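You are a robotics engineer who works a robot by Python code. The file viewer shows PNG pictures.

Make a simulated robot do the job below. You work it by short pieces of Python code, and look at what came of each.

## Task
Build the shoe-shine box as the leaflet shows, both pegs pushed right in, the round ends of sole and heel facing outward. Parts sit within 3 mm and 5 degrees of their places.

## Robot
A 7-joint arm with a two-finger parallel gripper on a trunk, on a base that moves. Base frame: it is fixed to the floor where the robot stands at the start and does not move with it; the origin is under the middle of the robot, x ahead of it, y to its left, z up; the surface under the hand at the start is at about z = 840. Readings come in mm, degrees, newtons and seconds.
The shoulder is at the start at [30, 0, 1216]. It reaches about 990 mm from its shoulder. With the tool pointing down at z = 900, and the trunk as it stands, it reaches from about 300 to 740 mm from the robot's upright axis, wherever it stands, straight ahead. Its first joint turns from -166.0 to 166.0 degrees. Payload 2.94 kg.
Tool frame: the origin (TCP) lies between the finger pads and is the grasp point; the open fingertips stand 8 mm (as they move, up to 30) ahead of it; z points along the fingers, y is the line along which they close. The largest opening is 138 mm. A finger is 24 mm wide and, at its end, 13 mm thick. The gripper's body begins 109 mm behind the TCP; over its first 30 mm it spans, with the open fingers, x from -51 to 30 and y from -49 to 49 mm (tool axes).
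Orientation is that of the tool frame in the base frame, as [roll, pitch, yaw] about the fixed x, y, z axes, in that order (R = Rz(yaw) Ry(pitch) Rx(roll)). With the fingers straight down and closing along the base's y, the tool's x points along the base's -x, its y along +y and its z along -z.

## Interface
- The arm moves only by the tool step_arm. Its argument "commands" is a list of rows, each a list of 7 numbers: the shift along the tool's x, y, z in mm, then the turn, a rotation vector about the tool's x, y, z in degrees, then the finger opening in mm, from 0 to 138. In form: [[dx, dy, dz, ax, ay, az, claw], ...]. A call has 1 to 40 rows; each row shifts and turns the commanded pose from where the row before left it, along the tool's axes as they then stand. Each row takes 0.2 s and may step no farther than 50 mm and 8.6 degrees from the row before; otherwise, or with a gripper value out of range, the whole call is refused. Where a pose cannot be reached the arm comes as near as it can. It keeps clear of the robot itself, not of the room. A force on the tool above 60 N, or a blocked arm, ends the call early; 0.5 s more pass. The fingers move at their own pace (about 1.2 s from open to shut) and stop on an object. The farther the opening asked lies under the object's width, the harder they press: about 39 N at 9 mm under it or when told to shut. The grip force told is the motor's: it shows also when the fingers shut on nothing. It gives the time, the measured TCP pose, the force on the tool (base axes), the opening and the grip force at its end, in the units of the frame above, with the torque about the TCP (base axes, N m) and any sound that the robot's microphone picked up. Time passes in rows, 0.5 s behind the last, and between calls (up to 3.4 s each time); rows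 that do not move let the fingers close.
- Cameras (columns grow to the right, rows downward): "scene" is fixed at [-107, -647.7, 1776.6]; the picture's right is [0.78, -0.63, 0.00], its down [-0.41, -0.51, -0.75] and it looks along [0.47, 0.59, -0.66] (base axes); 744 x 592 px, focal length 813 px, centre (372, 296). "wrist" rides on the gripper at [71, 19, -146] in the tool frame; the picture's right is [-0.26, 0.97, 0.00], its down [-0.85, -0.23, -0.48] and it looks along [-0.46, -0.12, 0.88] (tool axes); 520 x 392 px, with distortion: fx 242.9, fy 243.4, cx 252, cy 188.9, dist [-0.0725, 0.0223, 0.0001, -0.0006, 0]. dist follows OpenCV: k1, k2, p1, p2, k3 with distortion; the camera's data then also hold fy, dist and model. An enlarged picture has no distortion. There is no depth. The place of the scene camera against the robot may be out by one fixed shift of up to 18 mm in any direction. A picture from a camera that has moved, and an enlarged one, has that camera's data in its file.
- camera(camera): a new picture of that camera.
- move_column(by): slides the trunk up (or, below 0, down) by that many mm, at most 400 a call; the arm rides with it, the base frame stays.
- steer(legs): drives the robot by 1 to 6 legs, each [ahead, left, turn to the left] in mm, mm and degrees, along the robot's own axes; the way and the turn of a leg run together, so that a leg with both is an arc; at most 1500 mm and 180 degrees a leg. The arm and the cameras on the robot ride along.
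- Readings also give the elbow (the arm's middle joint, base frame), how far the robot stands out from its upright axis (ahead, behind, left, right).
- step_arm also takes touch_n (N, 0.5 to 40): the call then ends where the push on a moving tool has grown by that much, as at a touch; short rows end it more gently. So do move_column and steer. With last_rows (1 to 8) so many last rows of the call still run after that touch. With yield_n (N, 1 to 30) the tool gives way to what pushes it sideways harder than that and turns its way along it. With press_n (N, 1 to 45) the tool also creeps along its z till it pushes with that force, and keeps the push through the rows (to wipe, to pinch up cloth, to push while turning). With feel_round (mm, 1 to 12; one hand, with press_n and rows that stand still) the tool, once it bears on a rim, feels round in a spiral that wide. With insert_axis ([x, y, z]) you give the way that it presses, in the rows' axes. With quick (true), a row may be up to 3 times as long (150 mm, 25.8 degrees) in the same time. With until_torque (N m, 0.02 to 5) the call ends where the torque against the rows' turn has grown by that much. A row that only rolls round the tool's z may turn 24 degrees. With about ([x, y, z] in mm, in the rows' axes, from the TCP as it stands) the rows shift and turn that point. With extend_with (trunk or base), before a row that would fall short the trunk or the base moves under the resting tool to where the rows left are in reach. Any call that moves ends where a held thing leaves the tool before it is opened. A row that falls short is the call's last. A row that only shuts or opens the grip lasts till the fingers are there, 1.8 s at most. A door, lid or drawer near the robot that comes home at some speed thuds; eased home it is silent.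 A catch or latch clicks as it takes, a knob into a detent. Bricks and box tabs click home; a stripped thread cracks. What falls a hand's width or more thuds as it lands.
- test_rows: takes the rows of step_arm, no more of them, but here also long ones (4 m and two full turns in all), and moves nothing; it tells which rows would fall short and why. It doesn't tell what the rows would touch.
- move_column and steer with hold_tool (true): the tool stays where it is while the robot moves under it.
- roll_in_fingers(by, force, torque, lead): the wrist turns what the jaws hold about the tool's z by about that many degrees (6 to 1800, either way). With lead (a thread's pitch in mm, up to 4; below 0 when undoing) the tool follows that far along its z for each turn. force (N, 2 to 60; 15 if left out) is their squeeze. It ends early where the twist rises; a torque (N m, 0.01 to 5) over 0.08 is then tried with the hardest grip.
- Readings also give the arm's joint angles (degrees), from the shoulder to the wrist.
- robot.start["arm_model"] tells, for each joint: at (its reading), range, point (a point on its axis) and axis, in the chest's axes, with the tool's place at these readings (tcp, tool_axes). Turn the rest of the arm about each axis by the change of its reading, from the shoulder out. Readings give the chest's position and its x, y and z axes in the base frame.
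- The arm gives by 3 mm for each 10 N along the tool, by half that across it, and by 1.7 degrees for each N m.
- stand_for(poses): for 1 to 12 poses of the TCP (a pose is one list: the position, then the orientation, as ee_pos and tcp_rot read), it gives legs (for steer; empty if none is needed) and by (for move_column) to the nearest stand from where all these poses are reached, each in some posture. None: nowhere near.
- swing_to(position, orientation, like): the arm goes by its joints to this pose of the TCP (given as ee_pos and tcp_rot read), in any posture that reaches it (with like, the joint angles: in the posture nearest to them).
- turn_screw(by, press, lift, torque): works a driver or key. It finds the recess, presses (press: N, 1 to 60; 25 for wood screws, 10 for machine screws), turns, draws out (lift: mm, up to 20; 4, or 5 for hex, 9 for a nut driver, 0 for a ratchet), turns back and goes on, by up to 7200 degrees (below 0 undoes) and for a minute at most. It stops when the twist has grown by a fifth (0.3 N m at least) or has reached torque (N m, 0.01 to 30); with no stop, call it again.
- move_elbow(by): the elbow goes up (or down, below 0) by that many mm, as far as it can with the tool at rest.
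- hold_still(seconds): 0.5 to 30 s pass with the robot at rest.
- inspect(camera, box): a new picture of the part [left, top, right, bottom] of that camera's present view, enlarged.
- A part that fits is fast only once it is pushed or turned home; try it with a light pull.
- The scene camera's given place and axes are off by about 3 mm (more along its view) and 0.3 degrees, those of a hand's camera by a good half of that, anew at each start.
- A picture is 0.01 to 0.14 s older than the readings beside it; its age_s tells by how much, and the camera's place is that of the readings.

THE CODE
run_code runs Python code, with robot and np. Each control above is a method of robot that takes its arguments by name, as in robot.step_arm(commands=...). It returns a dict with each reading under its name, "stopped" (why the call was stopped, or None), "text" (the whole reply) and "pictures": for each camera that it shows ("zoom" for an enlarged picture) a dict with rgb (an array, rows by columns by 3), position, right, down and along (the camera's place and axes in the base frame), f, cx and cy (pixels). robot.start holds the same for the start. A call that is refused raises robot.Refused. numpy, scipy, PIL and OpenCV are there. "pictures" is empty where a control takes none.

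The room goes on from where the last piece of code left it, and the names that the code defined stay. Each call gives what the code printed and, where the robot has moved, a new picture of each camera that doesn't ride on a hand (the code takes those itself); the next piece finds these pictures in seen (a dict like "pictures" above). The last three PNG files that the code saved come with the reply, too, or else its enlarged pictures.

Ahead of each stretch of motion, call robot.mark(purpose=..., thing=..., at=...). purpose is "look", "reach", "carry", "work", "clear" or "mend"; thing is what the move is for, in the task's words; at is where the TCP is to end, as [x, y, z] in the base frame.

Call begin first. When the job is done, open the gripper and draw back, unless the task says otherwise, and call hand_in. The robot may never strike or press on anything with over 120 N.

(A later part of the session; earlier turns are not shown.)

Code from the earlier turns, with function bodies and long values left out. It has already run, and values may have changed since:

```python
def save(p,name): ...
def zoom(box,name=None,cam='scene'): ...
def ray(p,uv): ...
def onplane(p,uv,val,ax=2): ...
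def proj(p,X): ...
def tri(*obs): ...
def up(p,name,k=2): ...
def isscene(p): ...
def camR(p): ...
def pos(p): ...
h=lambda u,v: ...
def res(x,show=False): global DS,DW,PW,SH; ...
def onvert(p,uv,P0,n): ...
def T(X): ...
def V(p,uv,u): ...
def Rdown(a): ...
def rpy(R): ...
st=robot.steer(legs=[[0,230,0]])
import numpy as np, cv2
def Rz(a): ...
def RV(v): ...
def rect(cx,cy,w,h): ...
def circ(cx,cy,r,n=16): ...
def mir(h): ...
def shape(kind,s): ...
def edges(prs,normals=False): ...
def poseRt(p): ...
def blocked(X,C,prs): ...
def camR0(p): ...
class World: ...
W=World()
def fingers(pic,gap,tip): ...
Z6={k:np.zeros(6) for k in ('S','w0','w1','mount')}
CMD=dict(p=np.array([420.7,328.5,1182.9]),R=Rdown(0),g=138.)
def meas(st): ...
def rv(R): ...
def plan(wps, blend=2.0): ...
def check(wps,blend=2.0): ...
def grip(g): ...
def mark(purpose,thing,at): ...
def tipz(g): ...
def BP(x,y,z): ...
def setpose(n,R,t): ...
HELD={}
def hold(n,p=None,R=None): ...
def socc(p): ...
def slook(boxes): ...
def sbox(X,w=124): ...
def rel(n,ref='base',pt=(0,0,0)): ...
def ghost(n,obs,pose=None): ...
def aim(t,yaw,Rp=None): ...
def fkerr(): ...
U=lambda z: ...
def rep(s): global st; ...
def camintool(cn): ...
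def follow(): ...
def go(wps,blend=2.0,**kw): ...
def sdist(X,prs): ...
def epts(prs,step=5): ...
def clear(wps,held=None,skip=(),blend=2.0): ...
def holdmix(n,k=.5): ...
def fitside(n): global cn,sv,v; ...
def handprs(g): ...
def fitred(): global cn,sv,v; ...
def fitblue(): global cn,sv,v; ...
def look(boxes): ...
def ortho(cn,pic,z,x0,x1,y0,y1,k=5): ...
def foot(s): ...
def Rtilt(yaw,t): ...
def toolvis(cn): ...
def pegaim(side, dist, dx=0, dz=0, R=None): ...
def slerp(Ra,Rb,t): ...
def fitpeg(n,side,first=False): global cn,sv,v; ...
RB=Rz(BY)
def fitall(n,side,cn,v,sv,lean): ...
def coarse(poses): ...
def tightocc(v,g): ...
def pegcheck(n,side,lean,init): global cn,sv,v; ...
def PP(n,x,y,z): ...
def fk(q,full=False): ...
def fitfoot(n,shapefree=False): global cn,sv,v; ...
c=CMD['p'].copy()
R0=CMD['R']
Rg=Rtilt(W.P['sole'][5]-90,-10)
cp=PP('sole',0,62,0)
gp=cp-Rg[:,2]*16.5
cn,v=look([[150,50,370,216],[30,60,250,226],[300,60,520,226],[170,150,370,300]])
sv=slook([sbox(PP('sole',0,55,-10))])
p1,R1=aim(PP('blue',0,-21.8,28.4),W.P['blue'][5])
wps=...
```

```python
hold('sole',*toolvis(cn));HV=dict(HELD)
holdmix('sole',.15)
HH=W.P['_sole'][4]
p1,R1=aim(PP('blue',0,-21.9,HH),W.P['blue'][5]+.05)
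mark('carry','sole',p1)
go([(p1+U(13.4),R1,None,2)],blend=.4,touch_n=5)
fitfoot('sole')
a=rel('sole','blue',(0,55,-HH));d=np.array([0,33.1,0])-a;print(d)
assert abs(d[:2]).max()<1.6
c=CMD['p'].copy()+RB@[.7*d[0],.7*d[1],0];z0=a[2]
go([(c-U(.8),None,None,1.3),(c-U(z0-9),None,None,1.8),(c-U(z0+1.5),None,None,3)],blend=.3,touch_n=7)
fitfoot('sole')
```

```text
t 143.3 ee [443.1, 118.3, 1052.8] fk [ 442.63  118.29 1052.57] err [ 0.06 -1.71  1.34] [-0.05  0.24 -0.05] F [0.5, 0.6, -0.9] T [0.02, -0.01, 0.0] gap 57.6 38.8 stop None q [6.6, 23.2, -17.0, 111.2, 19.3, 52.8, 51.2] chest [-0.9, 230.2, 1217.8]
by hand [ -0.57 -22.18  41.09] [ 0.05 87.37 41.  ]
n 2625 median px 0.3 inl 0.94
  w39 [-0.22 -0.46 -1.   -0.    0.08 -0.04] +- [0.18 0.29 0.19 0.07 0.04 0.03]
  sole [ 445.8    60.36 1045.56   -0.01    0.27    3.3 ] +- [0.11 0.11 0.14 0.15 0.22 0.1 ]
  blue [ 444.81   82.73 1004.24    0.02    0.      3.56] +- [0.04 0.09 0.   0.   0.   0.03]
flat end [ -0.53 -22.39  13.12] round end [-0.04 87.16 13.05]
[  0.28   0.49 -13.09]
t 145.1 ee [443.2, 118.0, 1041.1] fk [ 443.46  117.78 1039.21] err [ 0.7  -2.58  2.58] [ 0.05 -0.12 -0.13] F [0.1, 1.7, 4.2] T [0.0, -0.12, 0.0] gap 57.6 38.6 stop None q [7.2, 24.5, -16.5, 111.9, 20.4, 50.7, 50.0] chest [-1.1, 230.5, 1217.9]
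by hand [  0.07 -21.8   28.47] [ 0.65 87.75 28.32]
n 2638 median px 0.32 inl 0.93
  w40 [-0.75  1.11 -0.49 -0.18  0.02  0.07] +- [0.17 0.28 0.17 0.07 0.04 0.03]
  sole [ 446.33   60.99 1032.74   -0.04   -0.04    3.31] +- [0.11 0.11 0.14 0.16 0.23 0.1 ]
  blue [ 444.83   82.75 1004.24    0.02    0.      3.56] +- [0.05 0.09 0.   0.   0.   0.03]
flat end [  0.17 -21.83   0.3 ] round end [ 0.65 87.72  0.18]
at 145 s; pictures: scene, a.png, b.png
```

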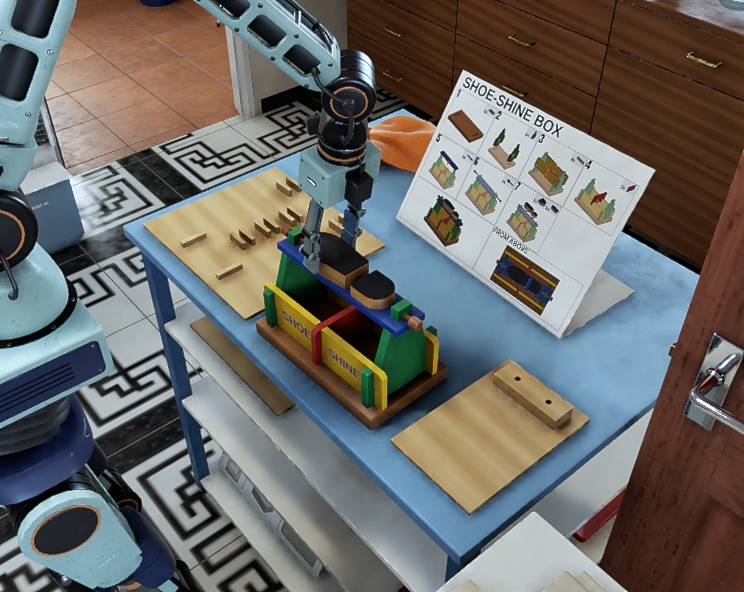

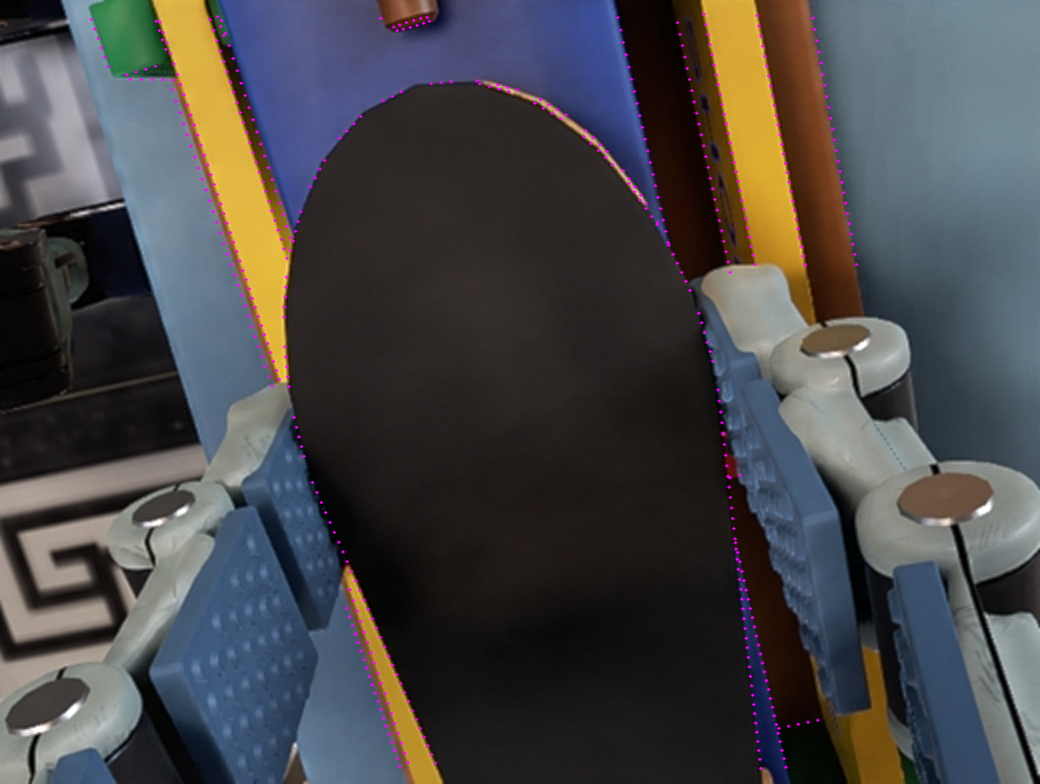

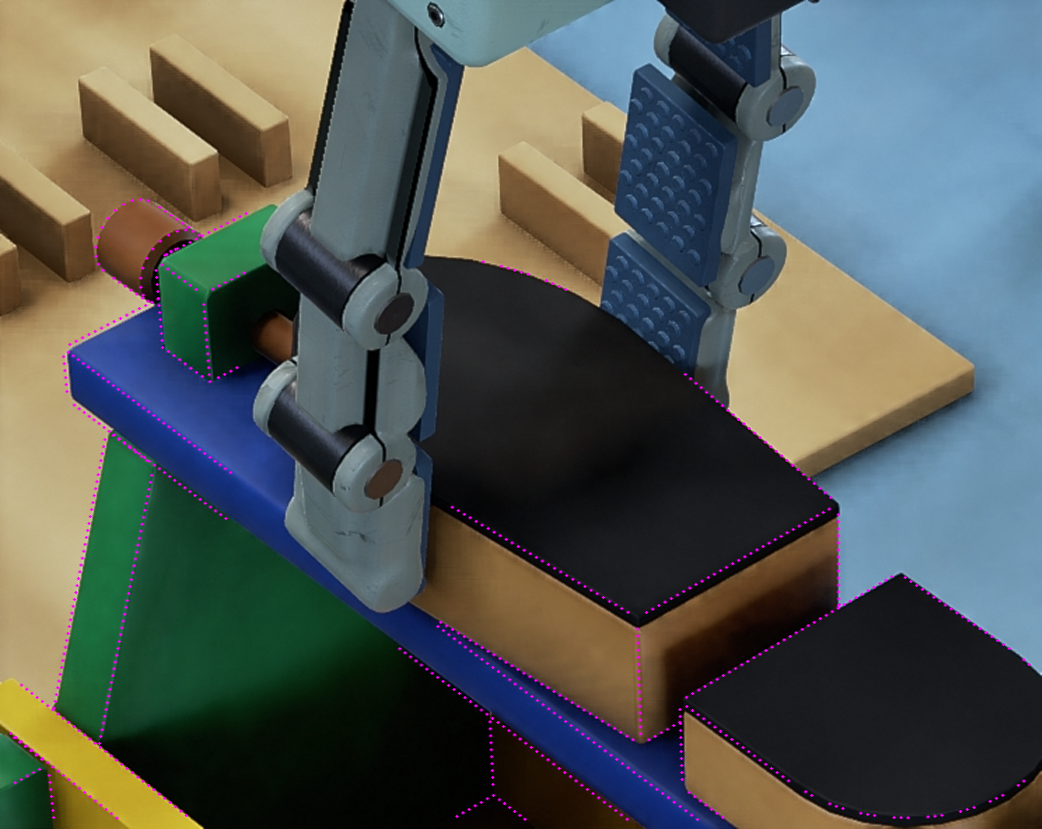

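```python
c=CMD['p'].copy();e=c+[0,0,140]
mark('clear','sole',e)
grip(74)
go([(c+U(35),None,84,16),(e,None,130,30)])
cn,v=look([[170,20,370,171],[170,120,380,278],[190,40,300,123],[230,170,340,253]])
sv=slook([sbox(BP(0,100,130)),sbox(BP(0,-100,130)),sbox(BP(0,-110,30)),sbox(BP(-50,110,30)),sbox(BP(-30,0,70)),sbox(BP(0,0,150))])
allp=['base','g1','g2','y1','y2','red','blue','pA','pB','sole','heel']
W.fit(v,allp,{cn:[1.5,1.5,1.5,.3,.3,.3]},rngs=(3,2,1),quiet=True)
fr={n:[1,1,.5,.4,.4,.5] for n in allp};fr['base']=[1,1,0,0,0,.3];fr['pA']=fr['pB']=[1,1.5,.5,1,1,0];fr[cn]=[1.5,1.5,1.5,.3,.3,.3]
W.fit(v+sv,allp,fr,rngs=(1.5,1,.7),mean=Z6,quiet=True)
for n in allp[1:]: print(n,rel(n),W.P[n][3:5],round(W.P[n][5]-W.P['base'][5],2))
print('base',W.P['base'])
print('peg heads vs bar end (chamfer 1.3):',rel('pA','blue')[1]-133.55,-rel('pB','blue')[1]-133.55)
zoom([240,205,480,435],'a.png');z=zoom([140,30,420,260],None,'wrist');up(z,'b.png')
```

```text
t 146.0 ee [443.2, 118.0, 1041.1] fk [ 443.65  117.7  1040.11] err [ 0.9  -2.66  3.47] [ 0.   -0.31 -0.16] F [0.0, 0.37, -0.06] T [0.02, -0.02, -0.01] gap 73.9 0.1 stop None q [7.2, 24.3, -16.5, 112.0, 20.4, 50.6, 50.0] chest [-0.8, 230.3, 1217.8]
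t 148.0 ee [442.5, 118.3, 1178.0] fk [ 442.86  117.36 1177.86] err [ 0.11 -2.99  1.22] [-0.15  0.18  0.2 ] F [-1.0, 0.8, 0.6] T [0.02, -0.01, -0.04] gap 130.5 0.0 stop None q [4.7, 13.5, -18.8, 101.7, 13.6, 70.7, 57.8] chest [-0.8, 230.3, 1217.8]
g1 [   0.26 -114.57    0.46] [-0.03 -0.26] -89.93
g2 [  0.29 114.69   0.51] [-0.01 -0.03] -89.94
y1 [-51.44   0.2    1.02] [-0.    0.02] 0.08
y2 [52.25  0.23  0.98] [-0.01  0.1 ] 0.07
red [0.47 0.25 1.04] [-0.06  0.14] -89.83
blue [  0.65   0.28 136.77] [0.01 0.04] 0.04
pA [ -0.12 135.36 140.65] [-16.55  89.47] 79.99
pB [  -0.15 -135.1   141.13] [ 0.86 90.66] -89.61
sole [  0.76 -22.01 165.52] [-0.05  0.14] -0.28
heel [  0.75 -34.89 157.08] [-0.14  0.35] -180.35
base [444.16  82.56 867.39   0.     0.     3.5 ]
peg heads vs bar end (chamfer 1.3): 1.5240859605865467 1.8342167292629483
at 148 s; pictures: scene, a.png, b.png
```

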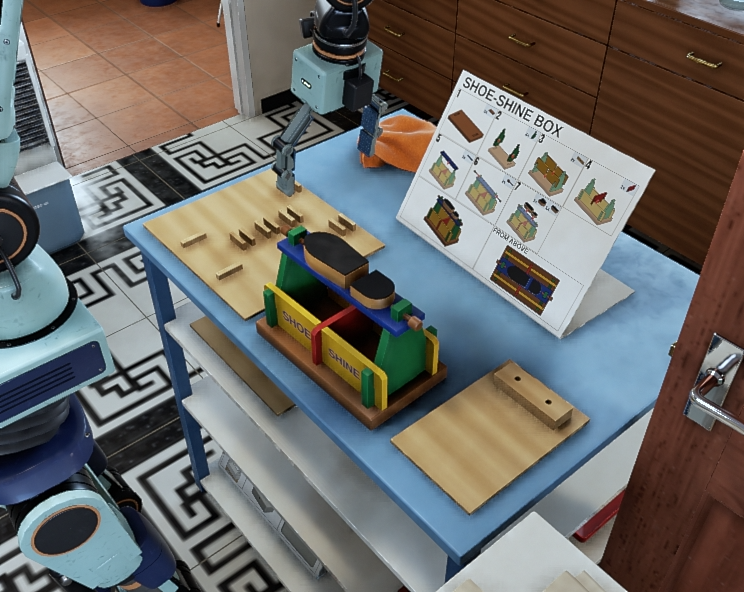

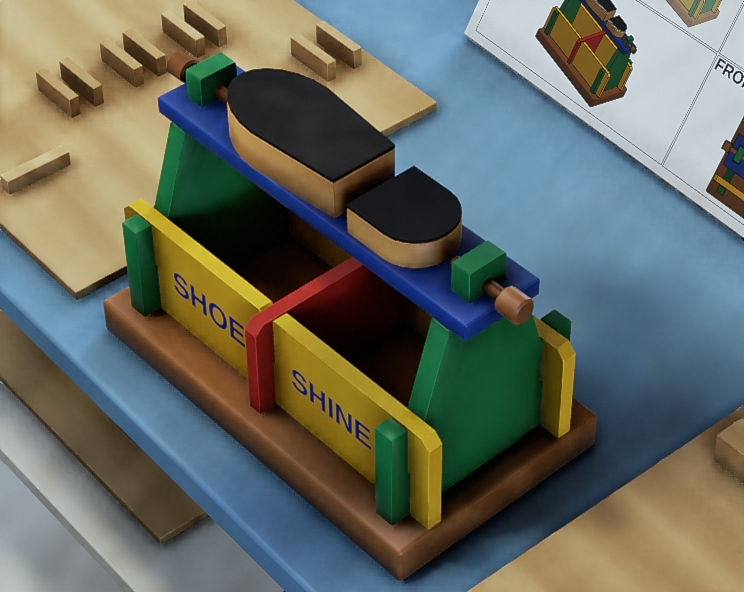

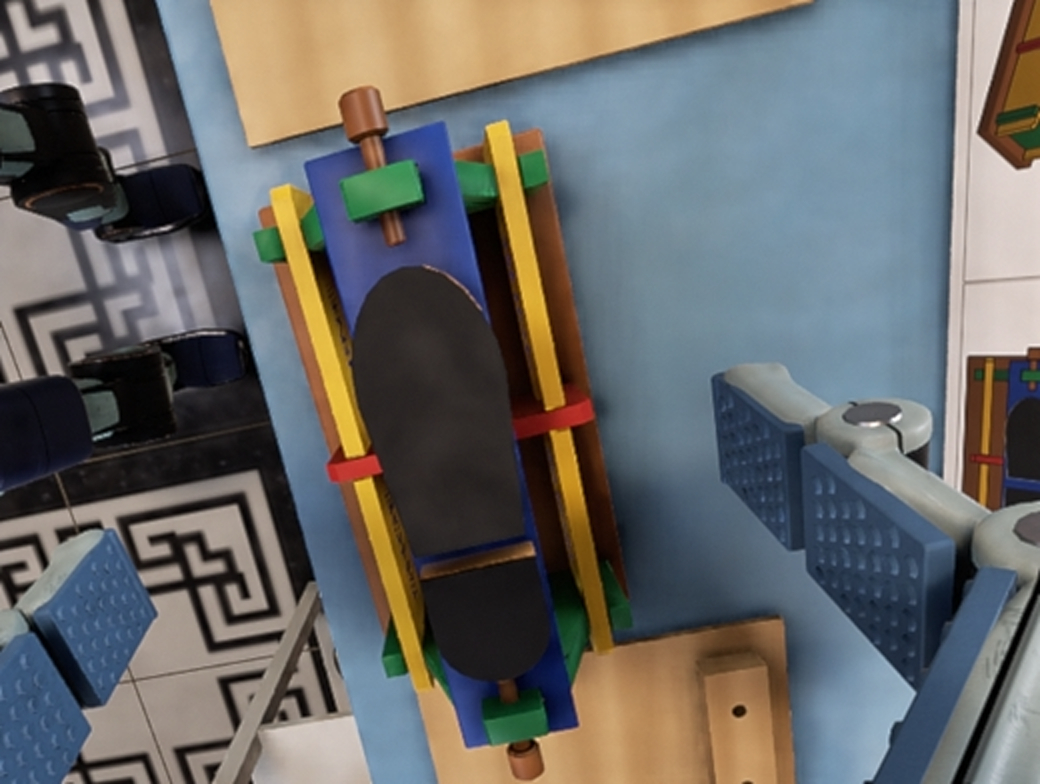

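Request:
hand_in()

```text
Handed in.
```

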